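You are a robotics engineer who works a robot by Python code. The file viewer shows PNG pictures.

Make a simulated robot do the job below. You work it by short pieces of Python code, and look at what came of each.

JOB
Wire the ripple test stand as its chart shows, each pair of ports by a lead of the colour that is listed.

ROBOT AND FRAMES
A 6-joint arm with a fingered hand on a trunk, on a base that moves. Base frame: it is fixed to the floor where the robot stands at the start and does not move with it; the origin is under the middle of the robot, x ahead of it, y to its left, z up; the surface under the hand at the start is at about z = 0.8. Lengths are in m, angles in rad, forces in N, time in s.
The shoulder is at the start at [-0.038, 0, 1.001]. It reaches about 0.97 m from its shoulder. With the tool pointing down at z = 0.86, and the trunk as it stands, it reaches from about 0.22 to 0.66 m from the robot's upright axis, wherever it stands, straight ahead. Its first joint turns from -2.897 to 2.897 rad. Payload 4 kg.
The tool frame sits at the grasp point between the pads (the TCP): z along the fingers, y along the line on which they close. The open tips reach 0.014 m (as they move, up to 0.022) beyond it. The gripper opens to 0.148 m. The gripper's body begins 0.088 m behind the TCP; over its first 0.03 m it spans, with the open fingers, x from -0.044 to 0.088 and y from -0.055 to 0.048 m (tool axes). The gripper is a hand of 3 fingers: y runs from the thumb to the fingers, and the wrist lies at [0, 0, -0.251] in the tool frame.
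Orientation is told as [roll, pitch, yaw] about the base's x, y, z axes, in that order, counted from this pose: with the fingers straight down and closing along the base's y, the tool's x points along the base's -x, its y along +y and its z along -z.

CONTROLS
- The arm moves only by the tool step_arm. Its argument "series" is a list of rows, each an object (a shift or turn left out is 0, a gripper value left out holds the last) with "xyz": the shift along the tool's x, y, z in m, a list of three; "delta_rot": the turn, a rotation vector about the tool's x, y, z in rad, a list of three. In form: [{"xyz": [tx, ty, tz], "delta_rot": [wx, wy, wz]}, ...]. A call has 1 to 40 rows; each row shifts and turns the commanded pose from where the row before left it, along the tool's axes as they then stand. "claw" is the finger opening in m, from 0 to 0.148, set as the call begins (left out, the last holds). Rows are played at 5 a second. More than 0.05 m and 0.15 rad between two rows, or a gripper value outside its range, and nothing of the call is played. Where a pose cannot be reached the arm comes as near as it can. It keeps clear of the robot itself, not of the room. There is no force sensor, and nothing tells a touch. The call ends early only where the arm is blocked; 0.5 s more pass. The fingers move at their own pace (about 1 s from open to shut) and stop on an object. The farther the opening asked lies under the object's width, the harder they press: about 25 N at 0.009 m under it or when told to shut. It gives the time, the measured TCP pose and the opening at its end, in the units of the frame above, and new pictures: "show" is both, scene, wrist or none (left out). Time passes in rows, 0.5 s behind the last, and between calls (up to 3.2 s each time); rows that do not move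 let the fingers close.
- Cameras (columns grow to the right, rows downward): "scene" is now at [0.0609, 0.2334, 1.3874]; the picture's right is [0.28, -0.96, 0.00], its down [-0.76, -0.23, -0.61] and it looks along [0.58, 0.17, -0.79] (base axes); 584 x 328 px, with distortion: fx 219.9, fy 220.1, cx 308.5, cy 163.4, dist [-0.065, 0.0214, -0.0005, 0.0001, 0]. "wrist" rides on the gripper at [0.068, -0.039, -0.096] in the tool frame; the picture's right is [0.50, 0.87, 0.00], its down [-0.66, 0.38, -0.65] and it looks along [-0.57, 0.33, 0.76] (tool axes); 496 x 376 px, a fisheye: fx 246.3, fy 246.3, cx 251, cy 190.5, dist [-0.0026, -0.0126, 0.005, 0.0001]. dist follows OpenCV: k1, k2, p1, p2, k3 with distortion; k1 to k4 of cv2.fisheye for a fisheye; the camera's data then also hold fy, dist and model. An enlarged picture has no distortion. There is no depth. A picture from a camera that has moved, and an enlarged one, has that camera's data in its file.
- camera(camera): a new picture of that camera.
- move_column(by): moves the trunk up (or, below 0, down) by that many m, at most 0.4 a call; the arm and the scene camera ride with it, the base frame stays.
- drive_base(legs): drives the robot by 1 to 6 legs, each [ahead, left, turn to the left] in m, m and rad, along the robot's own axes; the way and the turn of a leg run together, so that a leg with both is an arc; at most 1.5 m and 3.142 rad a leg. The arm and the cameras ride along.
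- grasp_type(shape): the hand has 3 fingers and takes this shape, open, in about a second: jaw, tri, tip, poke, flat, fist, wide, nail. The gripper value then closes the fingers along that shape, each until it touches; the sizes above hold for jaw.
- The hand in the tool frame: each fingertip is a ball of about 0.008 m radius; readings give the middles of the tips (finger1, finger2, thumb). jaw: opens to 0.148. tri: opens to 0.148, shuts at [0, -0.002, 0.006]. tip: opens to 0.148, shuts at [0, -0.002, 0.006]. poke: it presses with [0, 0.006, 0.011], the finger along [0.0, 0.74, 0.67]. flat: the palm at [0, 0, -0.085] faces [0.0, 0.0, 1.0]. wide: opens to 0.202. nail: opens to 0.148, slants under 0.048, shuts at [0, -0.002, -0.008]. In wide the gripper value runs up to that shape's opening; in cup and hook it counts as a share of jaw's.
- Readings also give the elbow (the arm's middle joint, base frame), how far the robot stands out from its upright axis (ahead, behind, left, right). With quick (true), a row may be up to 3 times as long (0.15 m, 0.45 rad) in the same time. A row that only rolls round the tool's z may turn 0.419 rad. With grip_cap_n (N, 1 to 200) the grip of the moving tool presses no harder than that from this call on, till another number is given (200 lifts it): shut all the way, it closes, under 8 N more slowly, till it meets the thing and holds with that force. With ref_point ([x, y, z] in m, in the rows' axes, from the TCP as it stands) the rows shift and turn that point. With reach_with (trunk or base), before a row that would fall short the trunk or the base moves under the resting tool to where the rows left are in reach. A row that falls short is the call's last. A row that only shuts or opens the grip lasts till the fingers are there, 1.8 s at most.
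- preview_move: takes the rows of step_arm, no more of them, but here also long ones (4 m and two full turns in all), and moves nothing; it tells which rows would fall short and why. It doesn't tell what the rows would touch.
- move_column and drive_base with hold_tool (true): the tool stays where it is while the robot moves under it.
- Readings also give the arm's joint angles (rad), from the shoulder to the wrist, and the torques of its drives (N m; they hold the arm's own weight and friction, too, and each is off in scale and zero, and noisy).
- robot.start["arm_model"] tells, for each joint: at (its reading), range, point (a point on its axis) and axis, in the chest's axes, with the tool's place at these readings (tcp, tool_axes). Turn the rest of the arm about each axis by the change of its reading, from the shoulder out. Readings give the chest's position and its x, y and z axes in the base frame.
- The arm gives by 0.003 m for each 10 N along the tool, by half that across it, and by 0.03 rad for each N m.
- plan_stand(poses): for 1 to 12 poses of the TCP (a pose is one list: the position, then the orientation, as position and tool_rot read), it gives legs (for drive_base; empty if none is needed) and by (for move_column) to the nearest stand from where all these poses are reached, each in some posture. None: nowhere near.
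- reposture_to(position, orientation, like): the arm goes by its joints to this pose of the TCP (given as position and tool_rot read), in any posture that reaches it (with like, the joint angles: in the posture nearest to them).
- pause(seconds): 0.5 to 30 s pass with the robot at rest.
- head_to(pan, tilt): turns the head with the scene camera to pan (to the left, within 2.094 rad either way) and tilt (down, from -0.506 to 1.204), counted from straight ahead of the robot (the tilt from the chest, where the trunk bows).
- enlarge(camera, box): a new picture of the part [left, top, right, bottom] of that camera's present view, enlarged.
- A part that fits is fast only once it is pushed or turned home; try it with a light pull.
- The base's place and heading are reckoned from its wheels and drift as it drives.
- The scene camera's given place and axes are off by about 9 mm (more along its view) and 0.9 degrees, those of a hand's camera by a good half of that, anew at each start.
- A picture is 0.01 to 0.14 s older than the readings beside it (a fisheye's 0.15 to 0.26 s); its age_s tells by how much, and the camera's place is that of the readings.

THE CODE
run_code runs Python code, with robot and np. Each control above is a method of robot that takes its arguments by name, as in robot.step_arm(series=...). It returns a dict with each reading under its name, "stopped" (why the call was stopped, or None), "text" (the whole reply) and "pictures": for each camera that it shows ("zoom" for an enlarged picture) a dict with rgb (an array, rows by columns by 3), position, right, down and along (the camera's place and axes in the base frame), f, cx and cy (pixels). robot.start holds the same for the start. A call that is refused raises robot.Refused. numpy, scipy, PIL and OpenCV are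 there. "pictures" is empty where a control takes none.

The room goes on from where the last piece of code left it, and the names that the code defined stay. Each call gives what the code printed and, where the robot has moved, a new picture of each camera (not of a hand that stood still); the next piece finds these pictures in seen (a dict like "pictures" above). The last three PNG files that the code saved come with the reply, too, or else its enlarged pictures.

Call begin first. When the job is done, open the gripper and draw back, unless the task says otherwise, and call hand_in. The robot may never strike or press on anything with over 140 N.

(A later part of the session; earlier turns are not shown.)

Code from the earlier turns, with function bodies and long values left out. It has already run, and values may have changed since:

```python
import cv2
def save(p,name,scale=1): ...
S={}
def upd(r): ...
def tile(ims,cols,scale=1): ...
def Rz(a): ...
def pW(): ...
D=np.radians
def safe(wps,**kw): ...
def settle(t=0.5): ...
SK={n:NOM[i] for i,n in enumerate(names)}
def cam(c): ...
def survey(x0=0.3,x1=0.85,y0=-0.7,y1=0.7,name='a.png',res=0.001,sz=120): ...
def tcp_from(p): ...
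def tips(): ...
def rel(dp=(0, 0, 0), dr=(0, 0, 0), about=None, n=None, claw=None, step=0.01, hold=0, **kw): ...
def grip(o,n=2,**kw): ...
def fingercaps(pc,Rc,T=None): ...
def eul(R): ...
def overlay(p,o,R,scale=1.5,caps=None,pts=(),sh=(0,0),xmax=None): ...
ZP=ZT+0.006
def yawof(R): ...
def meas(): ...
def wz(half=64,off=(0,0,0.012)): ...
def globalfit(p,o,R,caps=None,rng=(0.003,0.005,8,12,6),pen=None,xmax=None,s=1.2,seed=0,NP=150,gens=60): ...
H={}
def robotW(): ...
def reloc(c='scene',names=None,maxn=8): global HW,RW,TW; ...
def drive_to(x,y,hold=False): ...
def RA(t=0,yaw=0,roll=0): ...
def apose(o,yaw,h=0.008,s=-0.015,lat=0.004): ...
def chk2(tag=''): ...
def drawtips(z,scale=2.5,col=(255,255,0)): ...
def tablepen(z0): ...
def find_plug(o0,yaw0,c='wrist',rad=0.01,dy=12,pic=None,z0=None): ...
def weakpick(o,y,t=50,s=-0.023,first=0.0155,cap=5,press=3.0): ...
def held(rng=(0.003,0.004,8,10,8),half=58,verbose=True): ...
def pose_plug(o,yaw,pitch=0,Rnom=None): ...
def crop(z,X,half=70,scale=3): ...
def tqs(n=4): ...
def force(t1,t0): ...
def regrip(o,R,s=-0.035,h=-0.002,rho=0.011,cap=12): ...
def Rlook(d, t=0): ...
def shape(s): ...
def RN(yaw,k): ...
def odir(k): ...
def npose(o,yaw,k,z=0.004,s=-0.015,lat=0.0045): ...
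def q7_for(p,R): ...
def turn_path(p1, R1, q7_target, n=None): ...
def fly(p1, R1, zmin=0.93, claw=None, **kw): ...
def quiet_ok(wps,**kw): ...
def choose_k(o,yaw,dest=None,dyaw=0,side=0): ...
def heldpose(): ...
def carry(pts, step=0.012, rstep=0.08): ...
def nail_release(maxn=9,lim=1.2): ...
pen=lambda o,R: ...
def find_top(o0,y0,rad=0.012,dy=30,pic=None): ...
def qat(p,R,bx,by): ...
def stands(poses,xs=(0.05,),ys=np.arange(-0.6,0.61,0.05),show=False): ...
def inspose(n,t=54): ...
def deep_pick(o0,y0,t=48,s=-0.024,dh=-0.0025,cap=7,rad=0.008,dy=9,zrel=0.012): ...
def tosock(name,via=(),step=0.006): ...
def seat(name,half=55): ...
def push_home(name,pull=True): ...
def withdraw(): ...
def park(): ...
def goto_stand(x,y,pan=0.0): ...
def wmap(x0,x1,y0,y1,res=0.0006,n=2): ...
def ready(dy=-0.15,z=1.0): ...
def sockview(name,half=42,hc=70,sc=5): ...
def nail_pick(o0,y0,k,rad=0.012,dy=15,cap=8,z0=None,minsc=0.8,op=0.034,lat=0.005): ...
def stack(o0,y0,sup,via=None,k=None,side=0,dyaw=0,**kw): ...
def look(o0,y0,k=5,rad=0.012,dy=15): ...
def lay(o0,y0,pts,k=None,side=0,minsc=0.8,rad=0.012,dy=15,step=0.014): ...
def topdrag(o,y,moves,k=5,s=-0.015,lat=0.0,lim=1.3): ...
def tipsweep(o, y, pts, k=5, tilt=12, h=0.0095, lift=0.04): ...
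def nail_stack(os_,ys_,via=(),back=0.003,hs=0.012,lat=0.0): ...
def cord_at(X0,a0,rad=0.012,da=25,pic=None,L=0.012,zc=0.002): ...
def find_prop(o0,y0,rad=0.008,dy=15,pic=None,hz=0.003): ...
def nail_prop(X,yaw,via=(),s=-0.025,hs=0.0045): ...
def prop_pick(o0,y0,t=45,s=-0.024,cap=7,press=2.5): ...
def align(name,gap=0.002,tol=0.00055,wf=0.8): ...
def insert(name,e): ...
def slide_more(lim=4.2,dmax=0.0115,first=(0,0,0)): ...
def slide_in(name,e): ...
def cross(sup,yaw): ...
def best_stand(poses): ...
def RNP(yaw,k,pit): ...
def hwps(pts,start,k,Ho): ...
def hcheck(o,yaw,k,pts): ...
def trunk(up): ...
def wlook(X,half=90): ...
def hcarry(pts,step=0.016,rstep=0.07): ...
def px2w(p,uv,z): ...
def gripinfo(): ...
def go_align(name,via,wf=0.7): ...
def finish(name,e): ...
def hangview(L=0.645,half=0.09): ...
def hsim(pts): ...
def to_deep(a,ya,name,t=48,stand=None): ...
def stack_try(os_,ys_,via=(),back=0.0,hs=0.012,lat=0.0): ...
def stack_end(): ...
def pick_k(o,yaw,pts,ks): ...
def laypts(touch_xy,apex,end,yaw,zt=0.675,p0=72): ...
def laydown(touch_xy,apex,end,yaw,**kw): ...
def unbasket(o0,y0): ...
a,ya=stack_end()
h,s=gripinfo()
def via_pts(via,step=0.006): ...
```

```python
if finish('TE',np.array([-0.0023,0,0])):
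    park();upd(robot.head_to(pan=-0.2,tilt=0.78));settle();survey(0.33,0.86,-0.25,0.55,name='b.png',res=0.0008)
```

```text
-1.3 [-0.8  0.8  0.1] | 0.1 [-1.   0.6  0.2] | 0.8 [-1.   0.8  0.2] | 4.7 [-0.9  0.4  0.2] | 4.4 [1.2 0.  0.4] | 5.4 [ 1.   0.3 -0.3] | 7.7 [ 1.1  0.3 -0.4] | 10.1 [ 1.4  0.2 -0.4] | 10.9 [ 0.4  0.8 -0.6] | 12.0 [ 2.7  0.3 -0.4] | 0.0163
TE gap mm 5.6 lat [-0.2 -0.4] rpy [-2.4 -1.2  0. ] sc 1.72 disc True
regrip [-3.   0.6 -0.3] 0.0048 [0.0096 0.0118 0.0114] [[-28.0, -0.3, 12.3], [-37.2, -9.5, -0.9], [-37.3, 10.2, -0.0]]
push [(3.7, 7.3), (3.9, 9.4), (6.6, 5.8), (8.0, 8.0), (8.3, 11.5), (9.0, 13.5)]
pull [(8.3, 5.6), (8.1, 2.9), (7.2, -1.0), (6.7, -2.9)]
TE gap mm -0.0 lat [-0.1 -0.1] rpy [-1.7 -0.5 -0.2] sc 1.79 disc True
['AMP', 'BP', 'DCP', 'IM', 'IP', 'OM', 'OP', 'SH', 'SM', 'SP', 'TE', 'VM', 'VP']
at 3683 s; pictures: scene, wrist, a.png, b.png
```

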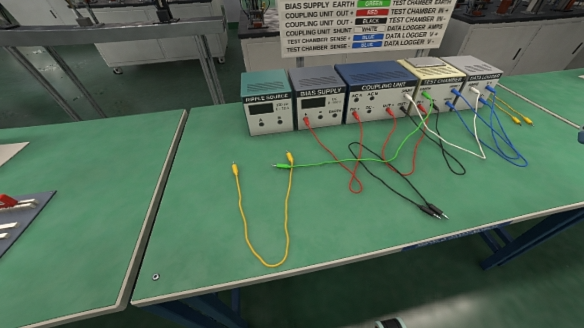

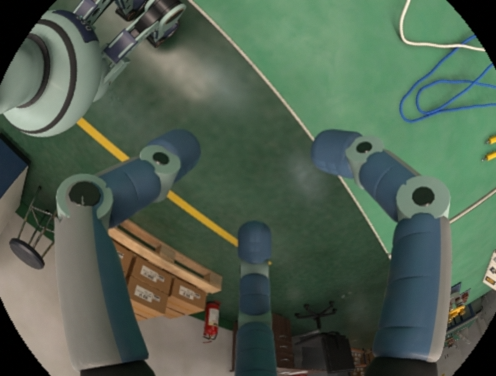

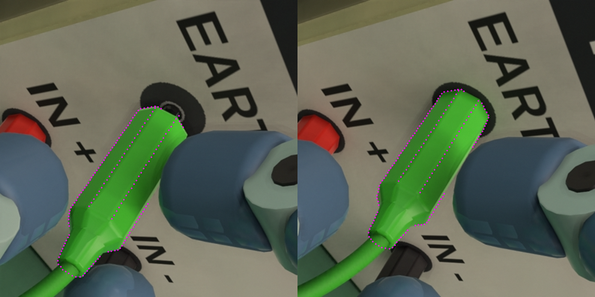

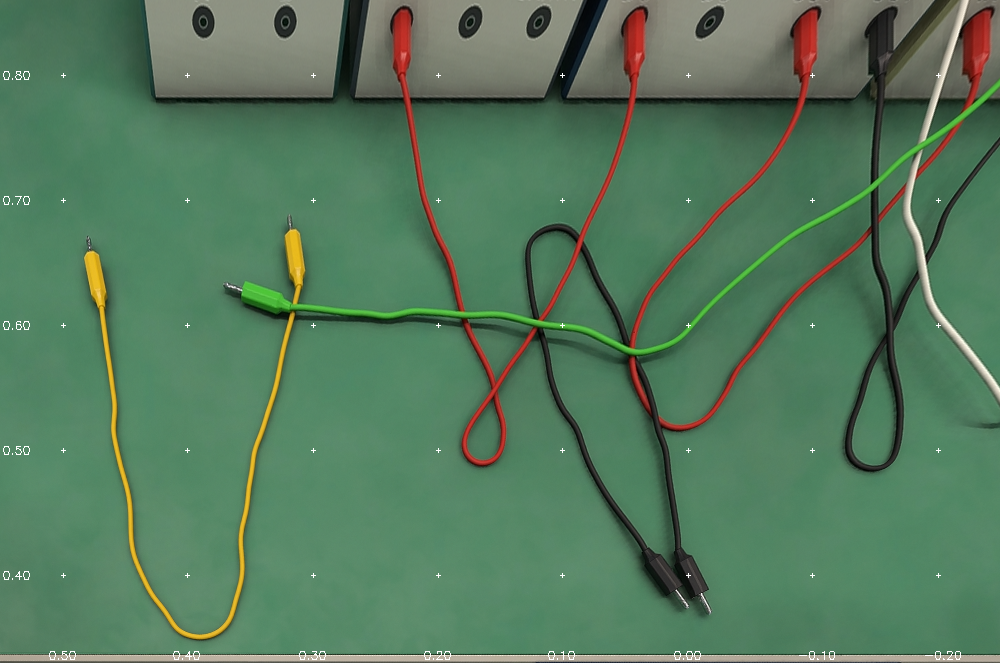

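```python
ready();goto_stand(0.06,0.30,-0.1)
o,y=nail_pick([0.626,0.355,ZP],75,4,s=-0.011);A=S['pre']
hcarry([(o[0],o[1],0.03,y),(0.665,0.345,0.04,35)],step=0.008)
os_,ys_,inf=find_plug([0.672,0.317],8,rad=0.01,dy=15);print(os_,ys_,inf);save(tile([A,S['ov'],wz(80,(0,0,0))],3),'a.png',0.7)
```

```text
robot [ 0.0565  0.3023 -0.0034] [0.434, 0.312, 0.349, 0.26]
reloc ['A', 'B', 'BM', 'BE', 'ACA', 'ACB', 'DCM'] d mm [-0.3 -0.5 -0. ] yaw -0.0022 rms 0.10 robot [ 0.0564  0.3013 -0.0012]
found [0.628  0.3556 0.8065] 66.4 {'sc': np.float64(1.66), 'dz': np.float64(-0.4), 'pitch': np.float64(1.1)}
touch z -0.0011 o 0.0137 gap 0.0220 [0.0138 0.014  0.0154]
at [0.664 0.344 0.041] o 0.0136 gap 0.0220
[0.6686 0.3162 0.8065] 10.969438533695364 {'sc': np.float64(1.93), 'dz': np.float64(-0.2), 'pitch': np.float64(0.2)}
at 3717 s; pictures: scene, wrist, a.png
```

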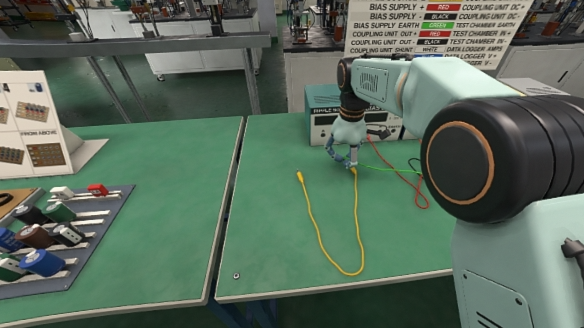

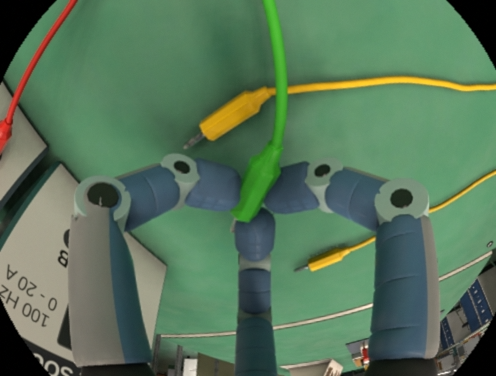

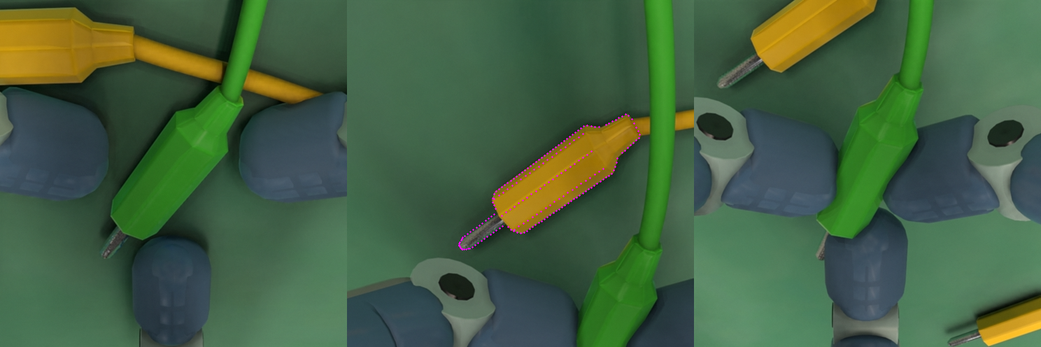

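```python
hcarry([(0.675,0.375,0.03,35),(0.675,0.375,0.009,35)],step=0.008)
o,y=nail_release(maxn=12);ob,yb,inf=find_plug(o,y,rad=0.02,dy=36);print(ob,yb,inf);A=S['ov']
SUP=look([0.669,0.316],11,k=4,rad=0.012,dy=15)
save(np.hstack([A,wmap(0.58,0.74,0.26,0.46,res=0.00032)[:496]]),'a.png',0.7)
```

```text
at [0.673 0.374 0.008] o 0.0136 gap 0.0219
set down [0.6734 0.3729 0.8066] 34.9
[0.6584 0.3791 0.8065] 60.97902501660592 {'sc': np.float64(1.74), 'dz': np.float64(-0.0), 'pitch': np.float64(1.2)}
look [0.6694 0.3164 0.8065] 10.5 {'sc': np.float64(1.69), 'dz': np.float64(-0.1), 'pitch': np.float64(0.3)}
at 3735 s; pictures: scene, wrist, a.png
```

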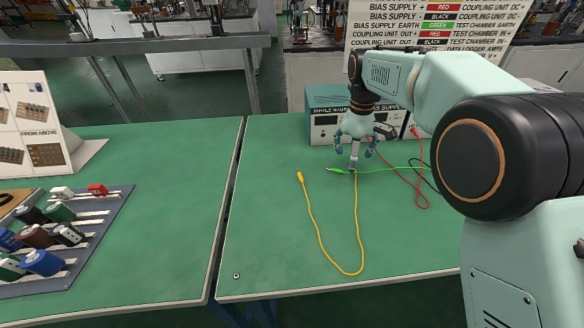

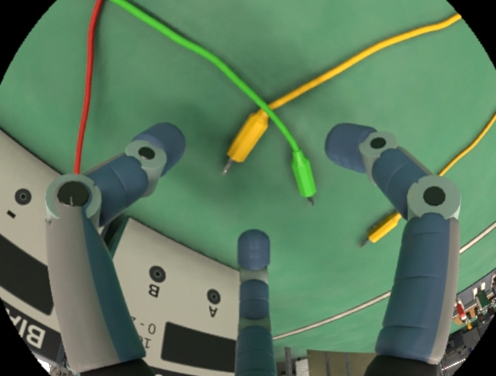

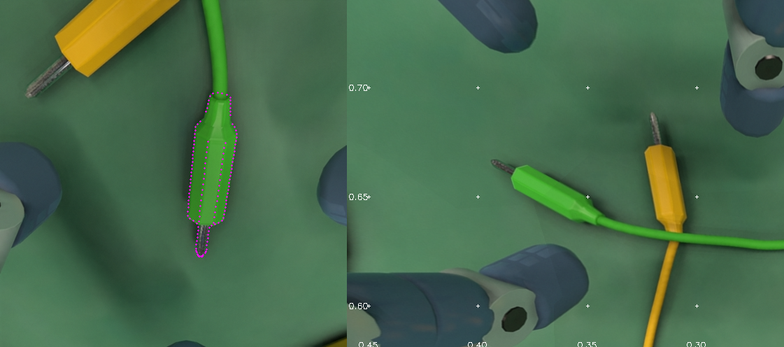

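```python
o,y=nail_pick(ob,yb,4)
sup=cross(SUP,27)
stack_try(*sup,via=[(o[0],o[1],0.025,y),(sup[0][0]-0.002,sup[0][1]-0.008,0.023,20)],back=0.0)
```

```text
found [0.6583 0.3777 0.8065] 60.7 {'sc': np.float64(1.6), 'dz': np.float64(0.1), 'pitch': np.float64(0.7)}
touch z -0.0012 o 0.015 gap 0.0235 [0.0116 0.0133 0.0173]
carried [0.6668 0.3192 0.8269] o 0.0154 gap 0.0238
stack at [0.6687 0.3197 0.8178] 27.1 target [0.668  0.3204 0.8065]
at 3766 s; pictures: scene, wrist, a.png
```

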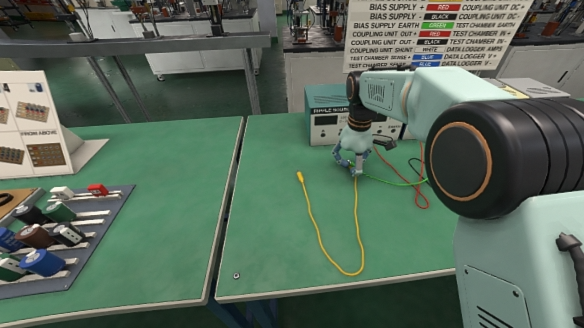

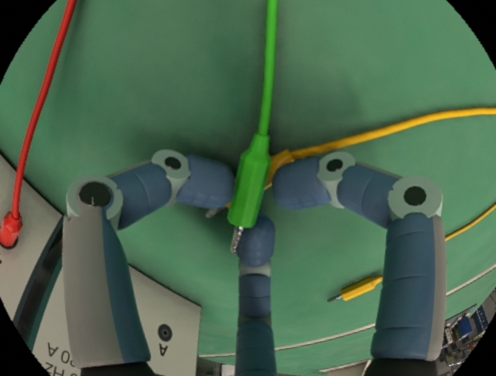

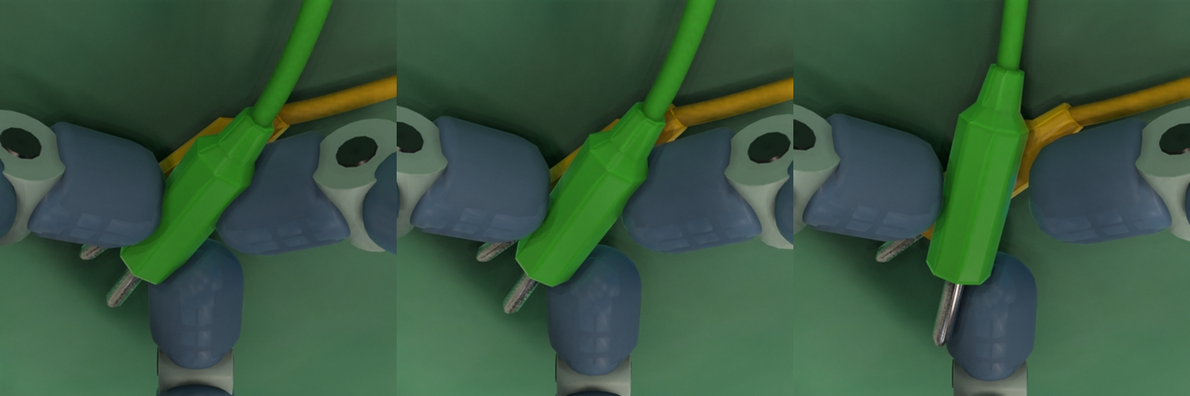

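```python
o,y=S['st'];c=o-0.015*Rz(D(y))[:,0]
rel((0,0,0),(0,0,D(14)),about=c,step=0.003);settle();rel((0,0,0),(0,0,D(14)),about=c,step=0.003);settle();A=wz(80,(0,0,0))
rel((0,0,0),(0,0,D(8)),about=c,step=0.003);settle();B=wz(80,(0,0,0));save(tile([A,B],2),'a.png',0.8)
```

```text
at 3771 s; pictures: scene, wrist, a.png
```

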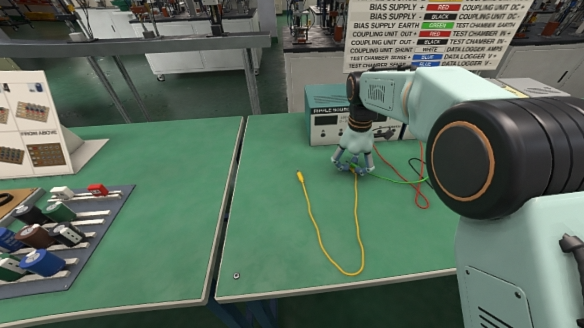

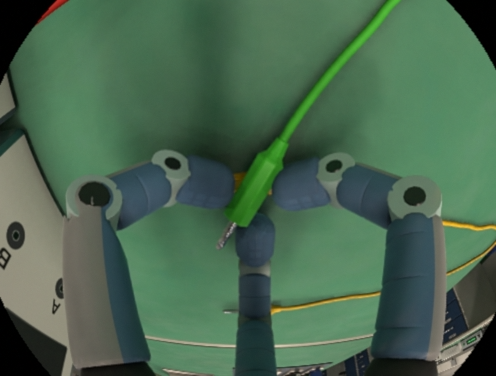

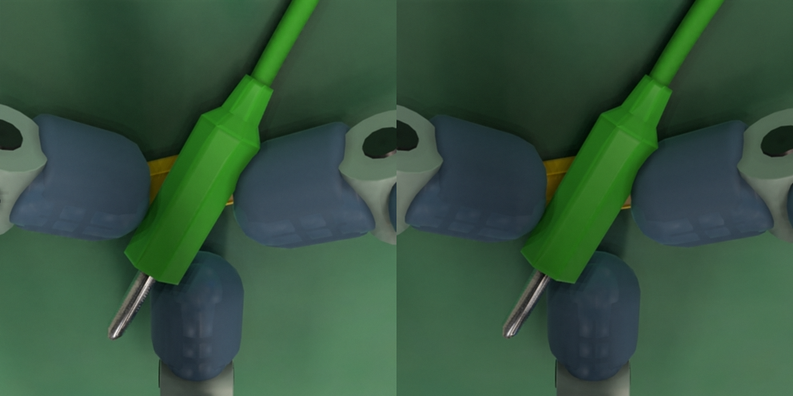

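```python
rel([0,0,0.001]);grip(0.0,5,grip_cap_n=5);settle(1.5);grip(0.0,3,grip_cap_n=8);settle();rel([0,0,0.01],step=0.003);settle()
lat=np.sort(tips()@odir(4)[0]);print('gap',lat[2]-lat[:2].mean(),S['o']);A=wz(80,(0,0,0))
S['yawu']=63;S['pit']=0
hcarry([(0.62,0.34,0.025,75),(0.565,0.385,0.022,92),(0.565,0.385,0.009,92)],step=0.008)
o,y=nail_release(maxn=12);og,yg,inf=find_plug(o,y,rad=0.02,dy=36);print(og,yg,inf)
save(np.hstack([A['rgb'],wmap(0.52,0.72,0.24,0.48,res=0.0004)[:496]]),'a.png',0.7)
```

```text
gap 0.021900000000000003 0.0138
sim ok False res 0.0 margins [ 2.7129  1.6075  0.9478  2.8214  0.7401 -0.0101] jump 0.08 qend [-0.1484  0.224   0.      1.6179 -0.0409  1.0592 -3.0117]
Traceback (most recent call last):
  File "code212", line 4, in <module>
    hcarry([(0.62,0.34,0.025,75),(0.565,0.385,0.022,92),(0.565,0.385,0.009,92)],step=0.008)
    ~~~~~~^^^^^^^^^^^^^^^^^^^^^^^^^^^^^^^^^^^^^^^^^^^^^^^^^^^^^^^^^^^^^^^^^^^^^^^^^^^^^^^^^
  File "code159", line 3, in hcarry
    safe(wps,step=step,rstep=rstep);S['yawu']=pts[-1][3];S['pit']=pts[-1][4] if len(pts[-1])>4 else 0;settle()
    ~~~~^^^^^^^^^^^^^^^^^^^^^^^^^^^
  File "code13", line 20, in safe
    if not ok: raise RuntimeError('path not ok')
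               ^^^^^^^^^^^^^^^^^^^^^^^^^^^^^^^^^
RuntimeError: path not ok
at 3777 s; pictures: scene, wrist, 7019_zoom.png
```

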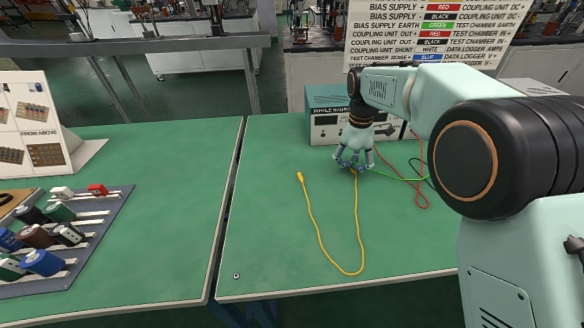

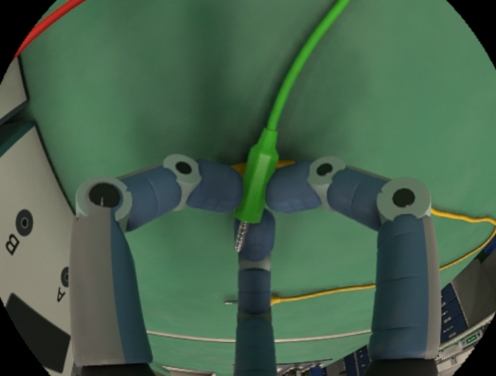

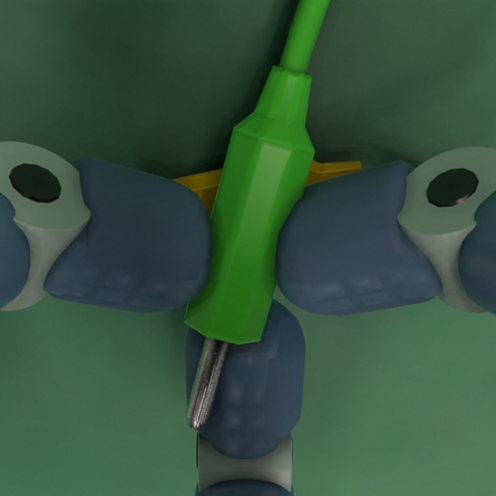

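```python
hcarry([(0.62,0.34,0.025,65),(0.575,0.385,0.022,70),(0.575,0.385,0.009,70)],step=0.008)
o,y=nail_release(maxn=12);og,yg,inf=find_plug(o,y+20,rad=0.025,dy=30);print(og,yg,inf)
save(wmap(0.52,0.72,0.24,0.48,res=0.0005),'a.png')
```

```text
at [0.576 0.384 0.009] o 0.0142 gap 0.0221
set down [0.575  0.3842 0.806 ] 69.9
[0.5679 0.3661 0.8065] 87.47862747937114 {'sc': np.float64(1.38), 'dz': np.float64(-0.3), 'pitch': np.float64(0.1)}
at 3794 s; pictures: scene, wrist, a.png
```

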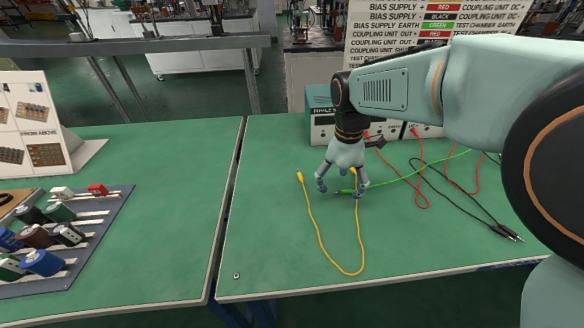

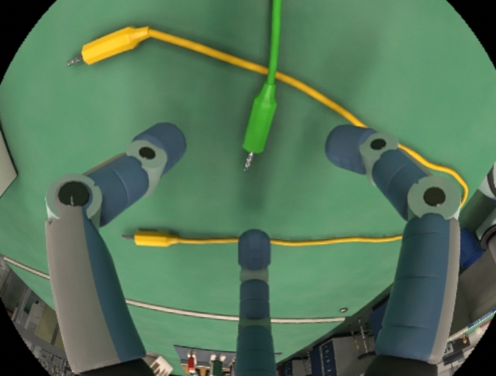

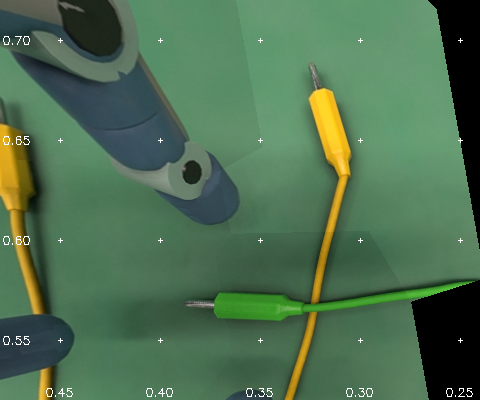

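```python
SUP=lay([0.672,0.32],11,[(0.665,0.295,0.012,40),(0.655,0.285,0.012,62),(0.655,0.285,0.0055,62)],k=5,step=0.008)
o,y=nail_pick(og,yg,5,rad=0.015);A=S['pre']
stack_try(*SUP,via=[(o[0],o[1],0.03,y),(0.64,0.30,0.03,65),(SUP[0][0]-0.002,SUP[0][1]-0.008,0.023,58)],back=0.0)
```

```text
k 5
found [0.6687 0.3206 0.8065] 17.0 {'sc': np.float64(1.76), 'dz': np.float64(0.1), 'pitch': np.float64(-0.1)}
touch z -0.0014 o 0.0128 gap 0.0210 [0.0147 0.0104 0.0124]
carried [0.6548 0.2857 0.8123] o 0.0128 gap 0.0211
set down [0.6544 0.2862 0.806 ] 62.5
laid [0.6527 0.2835 0.8065] 61.6 {'sc': np.float64(1.82), 'dz': np.float64(0.1), 'pitch': np.float64(-0.1)}
found [0.5777 0.3528 0.8065] 86.7 {'sc': np.float64(0.96), 'dz': np.float64(0.1), 'pitch': np.float64(-0.2)}
touch z -0.0011 o 0.0143 gap 0.0217 [0.015  0.0128 0.0149]
carried [0.6527 0.2843 0.8285] o 0.0148 gap 0.0221
stack at [0.6518 0.2834 0.8188] 62.0 target [0.6527 0.2835 0.8065]
at 3862 s; pictures: scene, wrist, a.png
```

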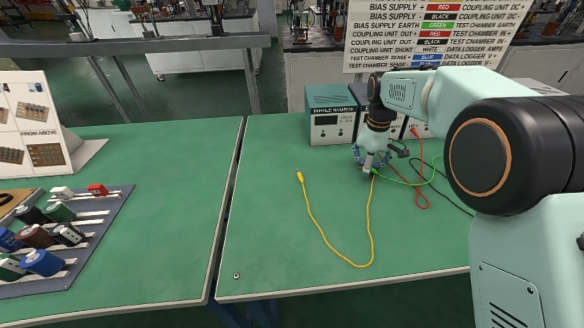

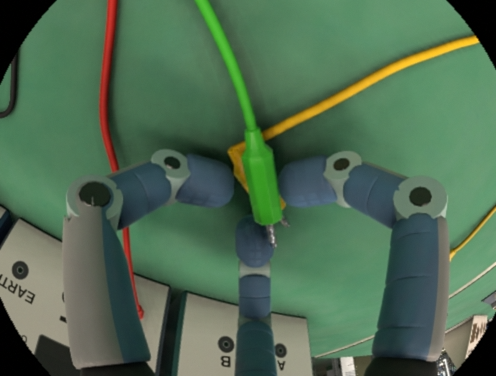

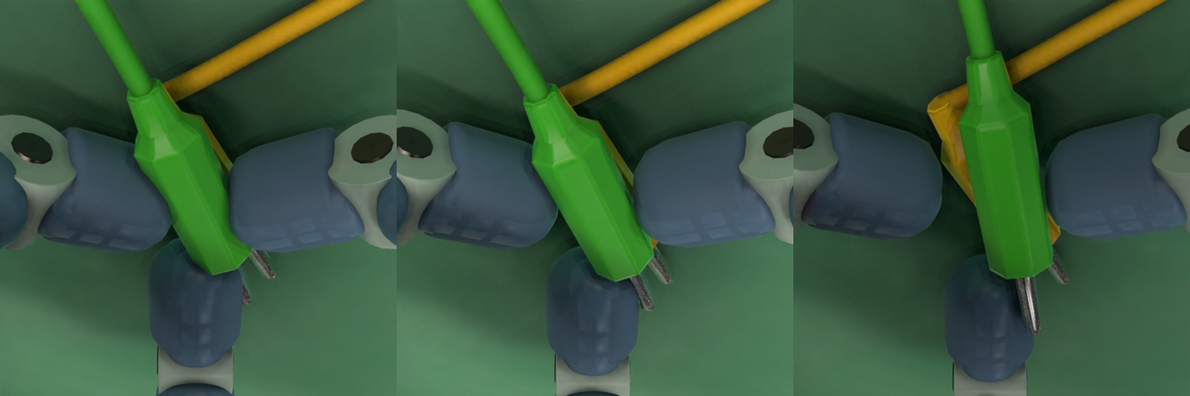

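```python
o,y=S['st'];c=o-0.015*Rz(D(y))[:,0]
rel(0.001*Rz(D(y))[:,1],(0,0,D(-12)),about=c,step=0.003);settle();rel(0.001*Rz(D(y))[:,1],(0,0,D(-13)),about=c,step=0.003);settle();A=wz(80,(0,0,0))
a,R,sc=find_top(c+0.015*Rz(D(36))[:,0],36,rad=0.007,dy=12);print(SUP)
save(tile([A,S['ov']],2),'a.png',0.8)
```

```text
top [0.6472 0.2761 0.8219] [  2.3 -12.6  32.4] sc 1.58
(array([0.6527, 0.2835, 0.8065]), np.float64(61.558261878080216))
at 3865 s; pictures: scene, wrist, a.png
```

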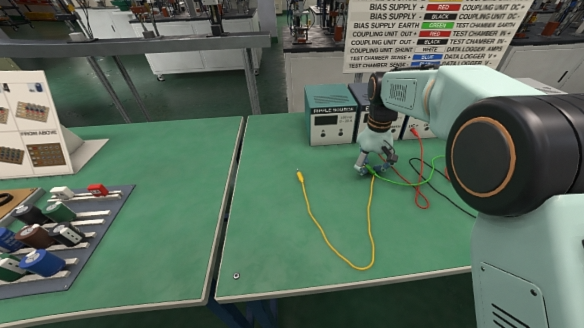

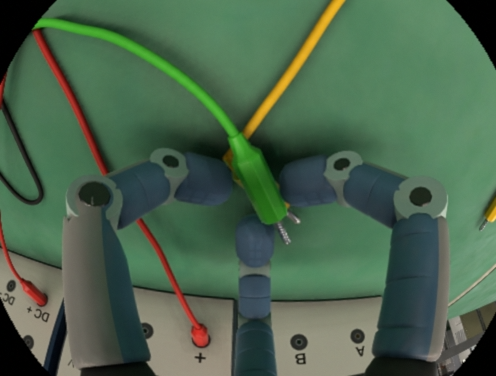

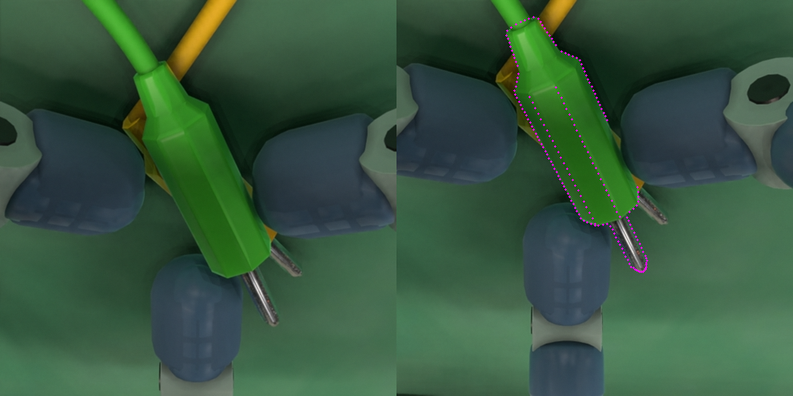

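```python
def nail_regrip(a,R,k):
    y=yawof(R);p,Rn=npose(a,y,k,lat=0.0035);pc,Rc=meas();d=p-pc;d[2]=0
    dy=y-yawof(Rc@RN(0,k).T);print('shift',np.round(d*1000,1),round(dy,1))
    rel(d,(0,0,D(dy)),step=0.002);settle();grip(0.0,5,grip_cap_n=5);settle(1.5);grip(0.0,3,grip_cap_n=8);settle()
    pc,Rc=meas();T=tips();eo=odir(k)[0];lat=np.sort(T@eo);mid=(lat[2]+lat[:2].mean())/2
    o=a.copy();o[2]=ZP+0.012;ot=Rc.T@(o-pc);ot+=eo*(mid-ot@eo);H['o']=ot;H['R']=Rc.T@Rz(D(y));H['k']=k;S['yawu']=y;S['pit']=0
    rel([0,0,0.01],step=0.003);settle();lat=np.sort(tips()@eo);print('gap %.4f'%(lat[2]-lat[:2].mean()),S['o'])
nail_regrip(a,R,5);A=wz(80,(0,0,0))
hcarry([(0.665,0.33,0.07,60),(0.675,0.35,0.06,65),(0.66,0.305,0.035,62)],step=0.008)
os_,ys_,inf=find_plug(SUP[0],SUP[1],rad=0.008,dy=12);print(os_,ys_,inf);save(tile([A,S['ov'],wz(80,(0,0,0))],3),'a.png',0.7)
```

```text
shift [-10.2  -2.5   0. ] -4.4
gap 0.0229 0.0161
at [0.659 0.305 0.034] o 0.0162 gap 0.0230
[0.652  0.2863 0.8065] 51.81693157883007 {'sc': np.float64(1.24), 'dz': np.float64(0.4), 'pitch': np.float64(-0.2)}
at 3878 s; pictures: scene, wrist, a.png
```

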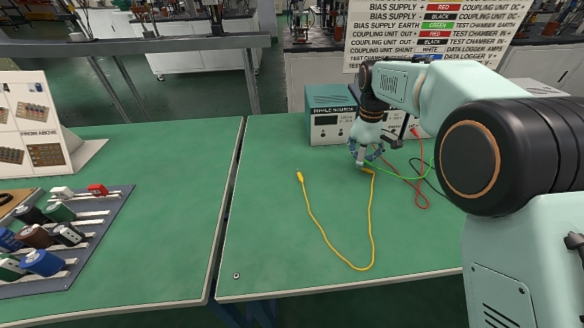

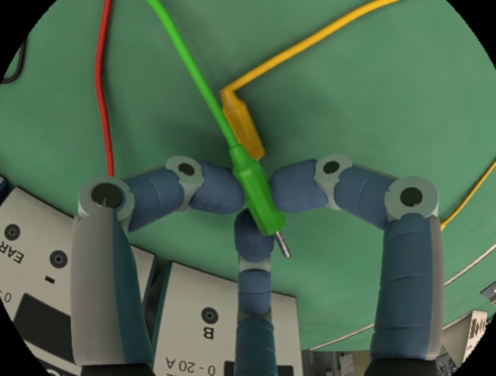

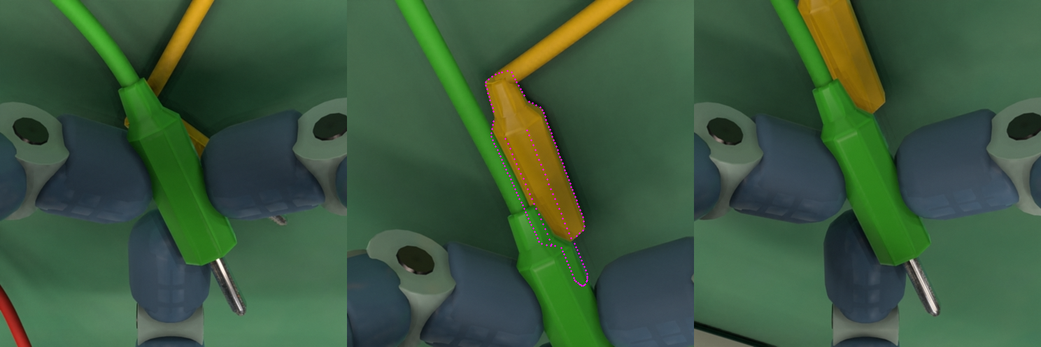

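```python
import inspect
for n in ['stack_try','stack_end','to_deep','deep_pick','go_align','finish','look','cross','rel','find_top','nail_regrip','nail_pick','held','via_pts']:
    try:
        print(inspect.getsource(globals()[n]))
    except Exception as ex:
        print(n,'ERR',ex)
print(S)
```

```text
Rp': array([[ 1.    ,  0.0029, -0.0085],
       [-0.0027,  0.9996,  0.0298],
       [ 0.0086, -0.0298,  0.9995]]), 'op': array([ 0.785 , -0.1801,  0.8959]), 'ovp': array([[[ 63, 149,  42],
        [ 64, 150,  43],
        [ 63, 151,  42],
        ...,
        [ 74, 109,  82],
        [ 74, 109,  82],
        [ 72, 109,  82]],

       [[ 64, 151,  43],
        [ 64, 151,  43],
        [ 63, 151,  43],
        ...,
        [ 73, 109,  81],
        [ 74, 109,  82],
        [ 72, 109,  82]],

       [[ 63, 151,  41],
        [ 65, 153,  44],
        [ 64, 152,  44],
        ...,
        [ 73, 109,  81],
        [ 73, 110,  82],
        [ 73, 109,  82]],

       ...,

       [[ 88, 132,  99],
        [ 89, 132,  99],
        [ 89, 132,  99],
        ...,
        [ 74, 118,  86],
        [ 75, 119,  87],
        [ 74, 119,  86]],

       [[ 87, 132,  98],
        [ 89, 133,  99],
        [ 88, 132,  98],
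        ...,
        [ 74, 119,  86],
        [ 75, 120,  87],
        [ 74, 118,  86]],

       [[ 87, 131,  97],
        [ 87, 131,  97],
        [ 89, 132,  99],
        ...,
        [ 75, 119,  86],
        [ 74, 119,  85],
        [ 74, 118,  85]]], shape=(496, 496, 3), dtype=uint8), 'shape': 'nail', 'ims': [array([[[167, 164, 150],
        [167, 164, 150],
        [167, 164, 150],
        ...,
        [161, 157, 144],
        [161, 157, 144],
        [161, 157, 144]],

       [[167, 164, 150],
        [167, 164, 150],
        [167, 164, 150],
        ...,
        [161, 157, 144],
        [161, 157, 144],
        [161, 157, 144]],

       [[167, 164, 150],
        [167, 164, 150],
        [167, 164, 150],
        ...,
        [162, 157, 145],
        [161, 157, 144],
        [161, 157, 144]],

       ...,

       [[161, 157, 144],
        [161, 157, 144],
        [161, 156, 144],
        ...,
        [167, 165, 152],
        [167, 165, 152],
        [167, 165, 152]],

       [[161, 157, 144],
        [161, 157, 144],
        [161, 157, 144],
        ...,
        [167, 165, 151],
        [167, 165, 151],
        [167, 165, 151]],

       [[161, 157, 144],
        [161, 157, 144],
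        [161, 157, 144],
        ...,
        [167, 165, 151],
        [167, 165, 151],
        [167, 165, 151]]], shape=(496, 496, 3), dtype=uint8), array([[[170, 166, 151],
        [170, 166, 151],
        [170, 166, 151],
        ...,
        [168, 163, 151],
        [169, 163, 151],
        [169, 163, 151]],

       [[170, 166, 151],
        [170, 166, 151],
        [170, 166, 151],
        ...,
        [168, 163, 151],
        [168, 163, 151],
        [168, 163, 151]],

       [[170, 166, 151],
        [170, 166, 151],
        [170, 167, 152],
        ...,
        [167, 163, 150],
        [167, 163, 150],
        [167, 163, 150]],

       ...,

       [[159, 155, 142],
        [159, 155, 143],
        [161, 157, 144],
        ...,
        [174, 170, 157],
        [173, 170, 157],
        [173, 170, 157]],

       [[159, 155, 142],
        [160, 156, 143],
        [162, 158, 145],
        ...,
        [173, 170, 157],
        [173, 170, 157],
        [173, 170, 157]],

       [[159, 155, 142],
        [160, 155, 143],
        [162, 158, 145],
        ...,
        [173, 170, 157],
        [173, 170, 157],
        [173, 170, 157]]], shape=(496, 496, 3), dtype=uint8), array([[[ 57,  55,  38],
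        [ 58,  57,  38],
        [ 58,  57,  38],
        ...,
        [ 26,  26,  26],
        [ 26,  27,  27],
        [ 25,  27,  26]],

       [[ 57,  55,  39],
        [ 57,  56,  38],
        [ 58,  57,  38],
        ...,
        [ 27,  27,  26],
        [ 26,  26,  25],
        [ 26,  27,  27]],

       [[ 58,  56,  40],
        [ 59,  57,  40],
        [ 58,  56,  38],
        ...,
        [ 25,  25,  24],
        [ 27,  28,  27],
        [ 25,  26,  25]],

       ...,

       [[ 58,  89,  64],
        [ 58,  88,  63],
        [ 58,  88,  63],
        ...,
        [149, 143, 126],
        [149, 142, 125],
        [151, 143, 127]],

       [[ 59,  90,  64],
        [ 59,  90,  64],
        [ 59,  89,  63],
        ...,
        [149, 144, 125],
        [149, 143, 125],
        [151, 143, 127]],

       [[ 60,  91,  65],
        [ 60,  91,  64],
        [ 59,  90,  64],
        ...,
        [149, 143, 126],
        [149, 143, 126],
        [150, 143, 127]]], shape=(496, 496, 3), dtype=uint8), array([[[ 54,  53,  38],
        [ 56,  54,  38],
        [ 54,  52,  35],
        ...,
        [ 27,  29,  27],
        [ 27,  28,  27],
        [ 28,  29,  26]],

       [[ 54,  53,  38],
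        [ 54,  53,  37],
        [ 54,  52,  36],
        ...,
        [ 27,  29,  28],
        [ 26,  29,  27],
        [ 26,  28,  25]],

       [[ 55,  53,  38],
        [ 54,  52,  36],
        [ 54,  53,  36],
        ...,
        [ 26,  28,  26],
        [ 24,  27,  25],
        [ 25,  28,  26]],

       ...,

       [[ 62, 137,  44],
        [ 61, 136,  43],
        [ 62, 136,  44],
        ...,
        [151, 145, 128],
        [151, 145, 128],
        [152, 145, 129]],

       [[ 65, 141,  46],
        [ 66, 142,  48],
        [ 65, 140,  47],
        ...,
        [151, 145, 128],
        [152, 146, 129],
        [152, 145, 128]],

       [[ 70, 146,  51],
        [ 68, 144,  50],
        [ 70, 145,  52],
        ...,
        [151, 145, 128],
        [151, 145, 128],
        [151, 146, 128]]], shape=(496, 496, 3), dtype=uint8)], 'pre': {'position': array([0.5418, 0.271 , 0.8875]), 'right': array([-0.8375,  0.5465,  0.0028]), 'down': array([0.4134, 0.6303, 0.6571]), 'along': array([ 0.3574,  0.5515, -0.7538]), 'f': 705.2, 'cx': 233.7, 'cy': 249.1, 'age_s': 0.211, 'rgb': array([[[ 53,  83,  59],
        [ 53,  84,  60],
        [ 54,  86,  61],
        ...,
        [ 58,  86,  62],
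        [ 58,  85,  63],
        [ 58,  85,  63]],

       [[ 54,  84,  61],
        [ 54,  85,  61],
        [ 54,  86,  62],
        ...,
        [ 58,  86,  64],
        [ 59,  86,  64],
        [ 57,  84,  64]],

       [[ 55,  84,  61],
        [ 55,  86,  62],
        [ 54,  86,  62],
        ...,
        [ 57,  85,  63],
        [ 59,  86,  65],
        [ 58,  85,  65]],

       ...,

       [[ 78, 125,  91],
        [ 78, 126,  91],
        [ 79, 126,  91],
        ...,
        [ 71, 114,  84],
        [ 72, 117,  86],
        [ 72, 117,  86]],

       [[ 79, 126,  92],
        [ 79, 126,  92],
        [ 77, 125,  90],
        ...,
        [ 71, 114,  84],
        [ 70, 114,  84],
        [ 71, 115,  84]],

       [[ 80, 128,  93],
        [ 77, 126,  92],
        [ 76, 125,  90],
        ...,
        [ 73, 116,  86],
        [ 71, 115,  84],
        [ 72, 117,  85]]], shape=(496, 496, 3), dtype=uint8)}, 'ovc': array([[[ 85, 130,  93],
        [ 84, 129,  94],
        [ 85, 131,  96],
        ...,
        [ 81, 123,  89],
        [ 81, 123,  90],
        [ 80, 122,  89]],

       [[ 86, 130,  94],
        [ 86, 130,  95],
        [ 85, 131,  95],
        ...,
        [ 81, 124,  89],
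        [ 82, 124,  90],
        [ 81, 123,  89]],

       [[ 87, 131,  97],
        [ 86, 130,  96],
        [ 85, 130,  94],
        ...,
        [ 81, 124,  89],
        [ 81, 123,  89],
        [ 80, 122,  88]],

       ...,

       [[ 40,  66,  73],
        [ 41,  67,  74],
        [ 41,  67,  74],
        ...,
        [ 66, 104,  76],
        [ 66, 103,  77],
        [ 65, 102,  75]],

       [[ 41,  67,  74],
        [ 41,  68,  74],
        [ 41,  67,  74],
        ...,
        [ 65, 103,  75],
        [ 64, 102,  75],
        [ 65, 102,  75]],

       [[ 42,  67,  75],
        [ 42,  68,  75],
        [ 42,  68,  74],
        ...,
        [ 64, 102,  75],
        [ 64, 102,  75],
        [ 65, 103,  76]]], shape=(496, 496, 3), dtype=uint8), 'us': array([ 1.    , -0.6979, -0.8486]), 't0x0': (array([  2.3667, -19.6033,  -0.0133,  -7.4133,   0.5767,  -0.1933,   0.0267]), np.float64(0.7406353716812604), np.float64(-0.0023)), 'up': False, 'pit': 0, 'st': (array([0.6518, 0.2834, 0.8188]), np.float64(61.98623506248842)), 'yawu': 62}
at 3878 s; pictures: none, as the robot has not moved
```

```python
print(heldpose(), SUP, pW(), robotW())
w=cam('wrist')
B=wz(110,(0,0,0.0))
m=survey(0.33,0.85,-0.15,0.65,'b.png',0.0008)
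save(np.hstack([cv2.resize(w['rgb'],(793,600)),cv2.resize(B,(600,600))]),'a.png')
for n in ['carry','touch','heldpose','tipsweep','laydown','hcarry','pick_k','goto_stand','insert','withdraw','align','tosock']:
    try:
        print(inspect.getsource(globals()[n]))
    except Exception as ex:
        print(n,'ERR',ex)
```

```text
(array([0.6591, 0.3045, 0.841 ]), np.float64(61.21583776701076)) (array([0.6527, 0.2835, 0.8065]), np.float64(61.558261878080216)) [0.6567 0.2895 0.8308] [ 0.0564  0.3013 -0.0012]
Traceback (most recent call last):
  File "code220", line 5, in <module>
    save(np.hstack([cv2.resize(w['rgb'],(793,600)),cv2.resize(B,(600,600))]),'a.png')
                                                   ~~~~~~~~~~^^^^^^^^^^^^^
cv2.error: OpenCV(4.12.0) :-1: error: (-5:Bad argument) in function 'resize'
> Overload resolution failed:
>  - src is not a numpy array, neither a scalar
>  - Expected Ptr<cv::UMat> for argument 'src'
at 3878 s; pictures: b.png
```

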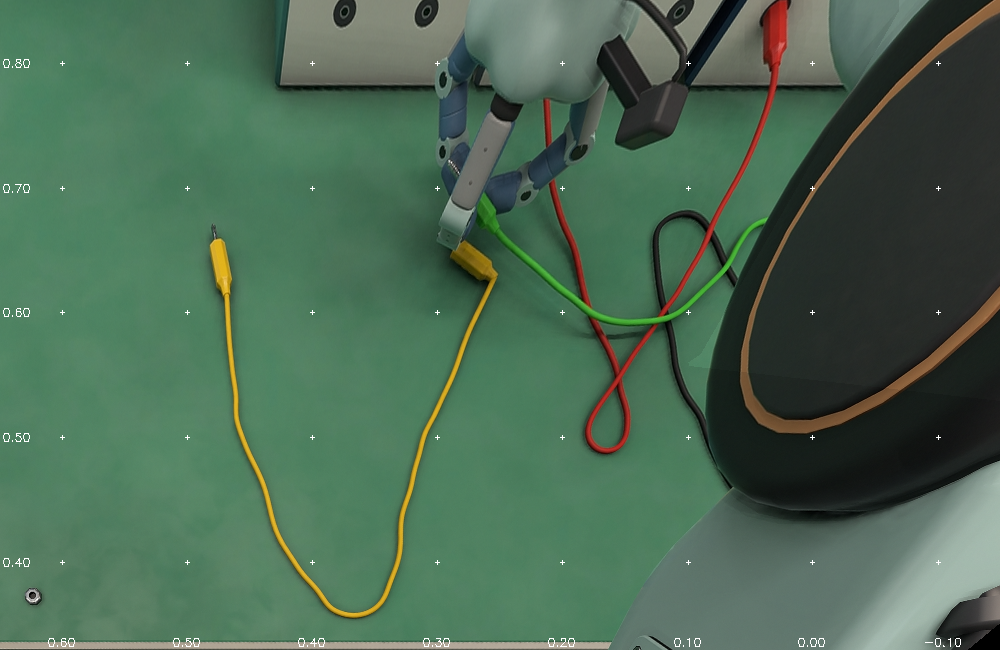

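```python
save(np.hstack([cv2.resize(w['rgb'],(793,600)),cv2.resize(B['rgb'],(600,600))]),'a.png')
print(SK)
```

```text
{'A': array([0.785, 0.385, 0.846]), 'B': array([0.785, 0.325, 0.846]), 'BP': array([0.785, 0.24 , 0.846]), 'BM': array([0.785, 0.19 , 0.846]), 'BE': array([0.785, 0.14 , 0.846]), 'ACA': array([0.785, 0.07 , 0.896]), 'ACB': array([0.785, 0.015, 0.896]), 'DCP': array([0.785, 0.07 , 0.846]), 'DCM': array([0.785, 0.015, 0.846]), 'OP': array([ 0.785, -0.055,  0.846]), 'OM': array([ 0.785, -0.11 ,  0.846]), 'SH': array([ 0.785, -0.11 ,  0.896]), 'TE': array([ 0.785, -0.18 ,  0.896]), 'IP': array([ 0.785, -0.18 ,  0.846]), 'IM': array([ 0.785, -0.235,  0.846]), 'SP': array([ 0.785, -0.3  ,  0.896]), 'SM': array([ 0.785, -0.3  ,  0.846]), 'AMP': array([ 0.785, -0.38 ,  0.896]), 'VP': array([ 0.785, -0.45 ,  0.896]), 'VM': array([ 0.785, -0.45 ,  0.846])}
at 3878 s; pictures: a.png
```

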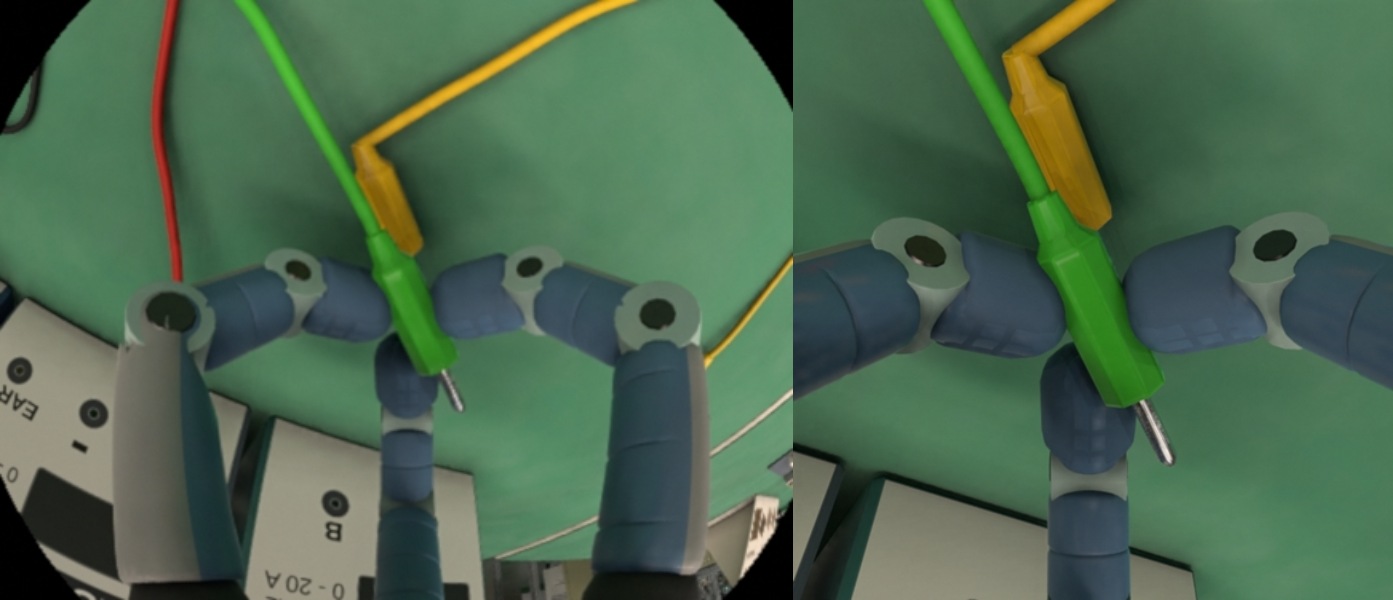

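```python
carry([(0.677,0.294,0.034,62)],step=0.005)
o,y,inf=find_plug(SUP[0],55,rad=0.01,dy=18);print('sup',o,y,inf);A=S['ov'];SUPn=(o,y)
oh,yh=heldpose()
o2,y2,inf2=find_plug(oh,yh,z0=oh[2],rad=0.008,dy=12);print('held',oh,yh,'->',o2,y2,inf2);B=S['ov']
save(tile([A,B],2),'a.png')
```

```text
carried [0.6763 0.293  0.84  ] o 0.0162 gap 0.0230
sup [0.6516 0.2865 0.8065] 51.881881472743295 {'sc': np.float64(2.01), 'dz': np.float64(-0.4), 'pitch': np.float64(0.1)}
held [0.6763 0.293  0.84  ] 61.63816544992627 -> [0.6769 0.2875 0.84  ] 52.40086670788598 {'sc': np.float64(1.1), 'dz': np.float64(-0.3), 'pitch': np.float64(-0.8)}
at 3880 s; pictures: scene, wrist, a.png
```

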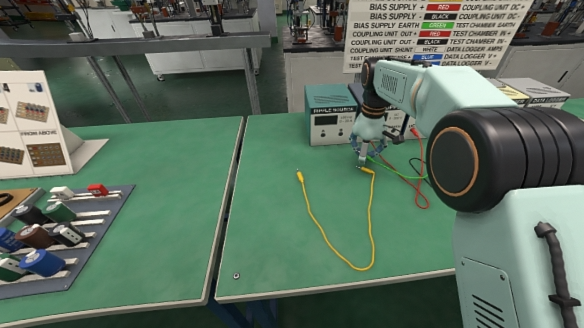

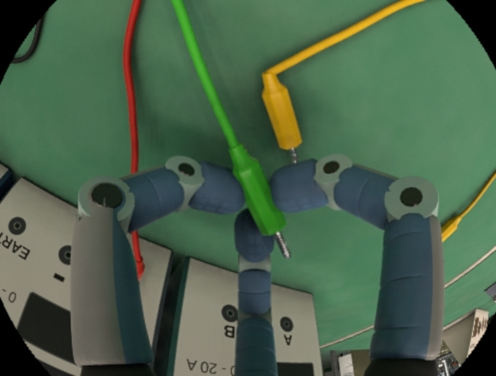

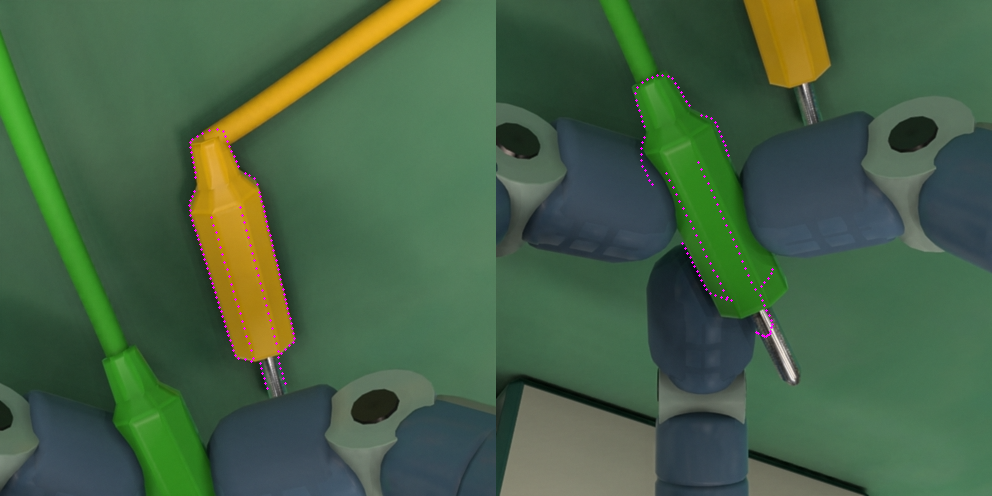

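```python
SUP=SUPn
z=wz(58,(0,0,0.0));caps=fingercaps(*tcp_from(z));ims=[]
for dz in (0.0,0.004,0.008):
    o2,y2,inf2=find_plug(oh,55,z0=oh[2]+dz,rad=0.012,dy=12,pic=z)
    a,R,sc=globalfit(z,o2,Rz(D(y2)),caps,rng=(0.003,0.006,6,10,22),NP=120,gens=50)
    print(dz,o2,round(y2,1),inf2,'->',a,np.round(eul(R),1),round(sc,2));ims.append(overlay(z,a,R,1,caps))
save(tile(ims,3),'a.png')
pc,Rc=meas();print(pc+tips()@Rc.T)
```

```text
0.0 [0.6841 0.2973 0.84  ] 51.7 {'sc': np.float64(0.79), 'dz': np.float64(0.2), 'pitch': np.float64(0.5)} -> [0.6804 0.2943 0.8426] [-6.3  6.5 50.7] 0.88
0.004 [0.6759 0.289  0.844 ] 51.5 {'sc': np.float64(0.78), 'dz': np.float64(0.5), 'pitch': np.float64(0.5)} -> [0.675  0.2883 0.8456] [-12.4  -9.3  55.5] 1.14
0.008 [0.6753 0.2897 0.848 ] 49.9 {'sc': np.float64(0.71), 'dz': np.float64(-1.4), 'pitch': np.float64(1.3)} -> [0.672  0.286  0.8498] [-24.7  -5.3  54.2] 1.03
[[0.6585 0.2842 0.8406]
 [0.6843 0.2837 0.8403]
 [0.6741 0.2645 0.8403]]
at 3880 s; pictures: a.png
```

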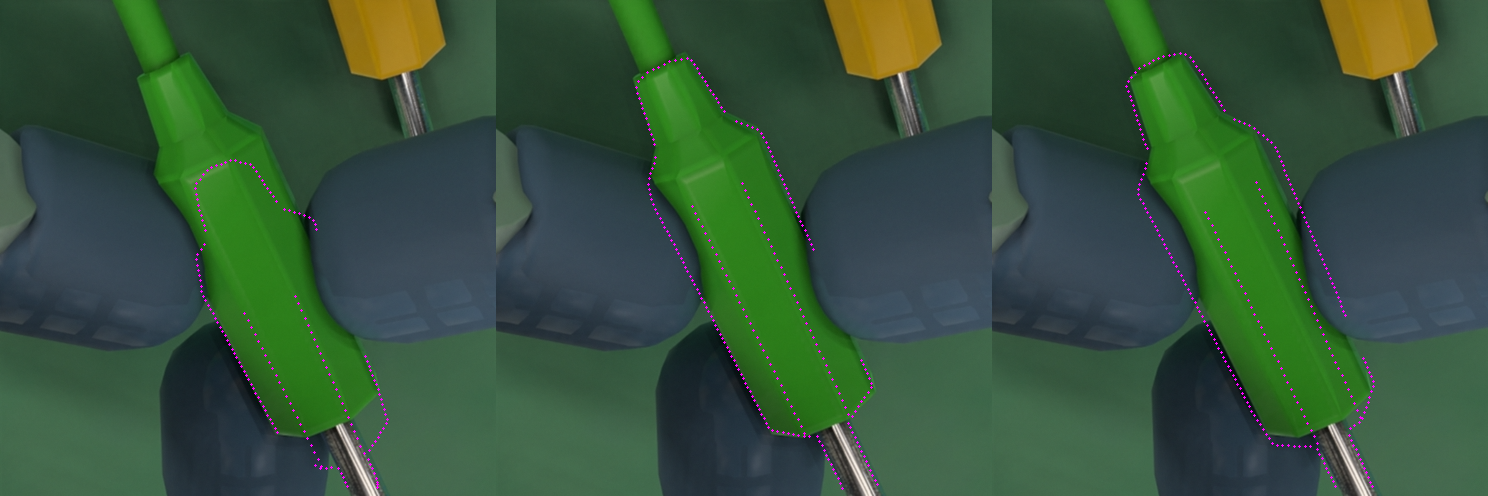

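```python
pc,Rc=meas();H['o']=Rc.T@(np.array([0.675,0.2883,0.8428])-pc)
stack_try(SUP[0],SUP[1]+6.0,via=[(0.66,0.288,0.03,58)])
```

```text
carried [0.6518 0.2867 0.8287] o 0.0148 gap 0.0223
stack at [0.6522 0.2878 0.8187] 57.6 target [0.6516 0.2865 0.8065]
at 3891 s; pictures: scene, wrist, a.png
```

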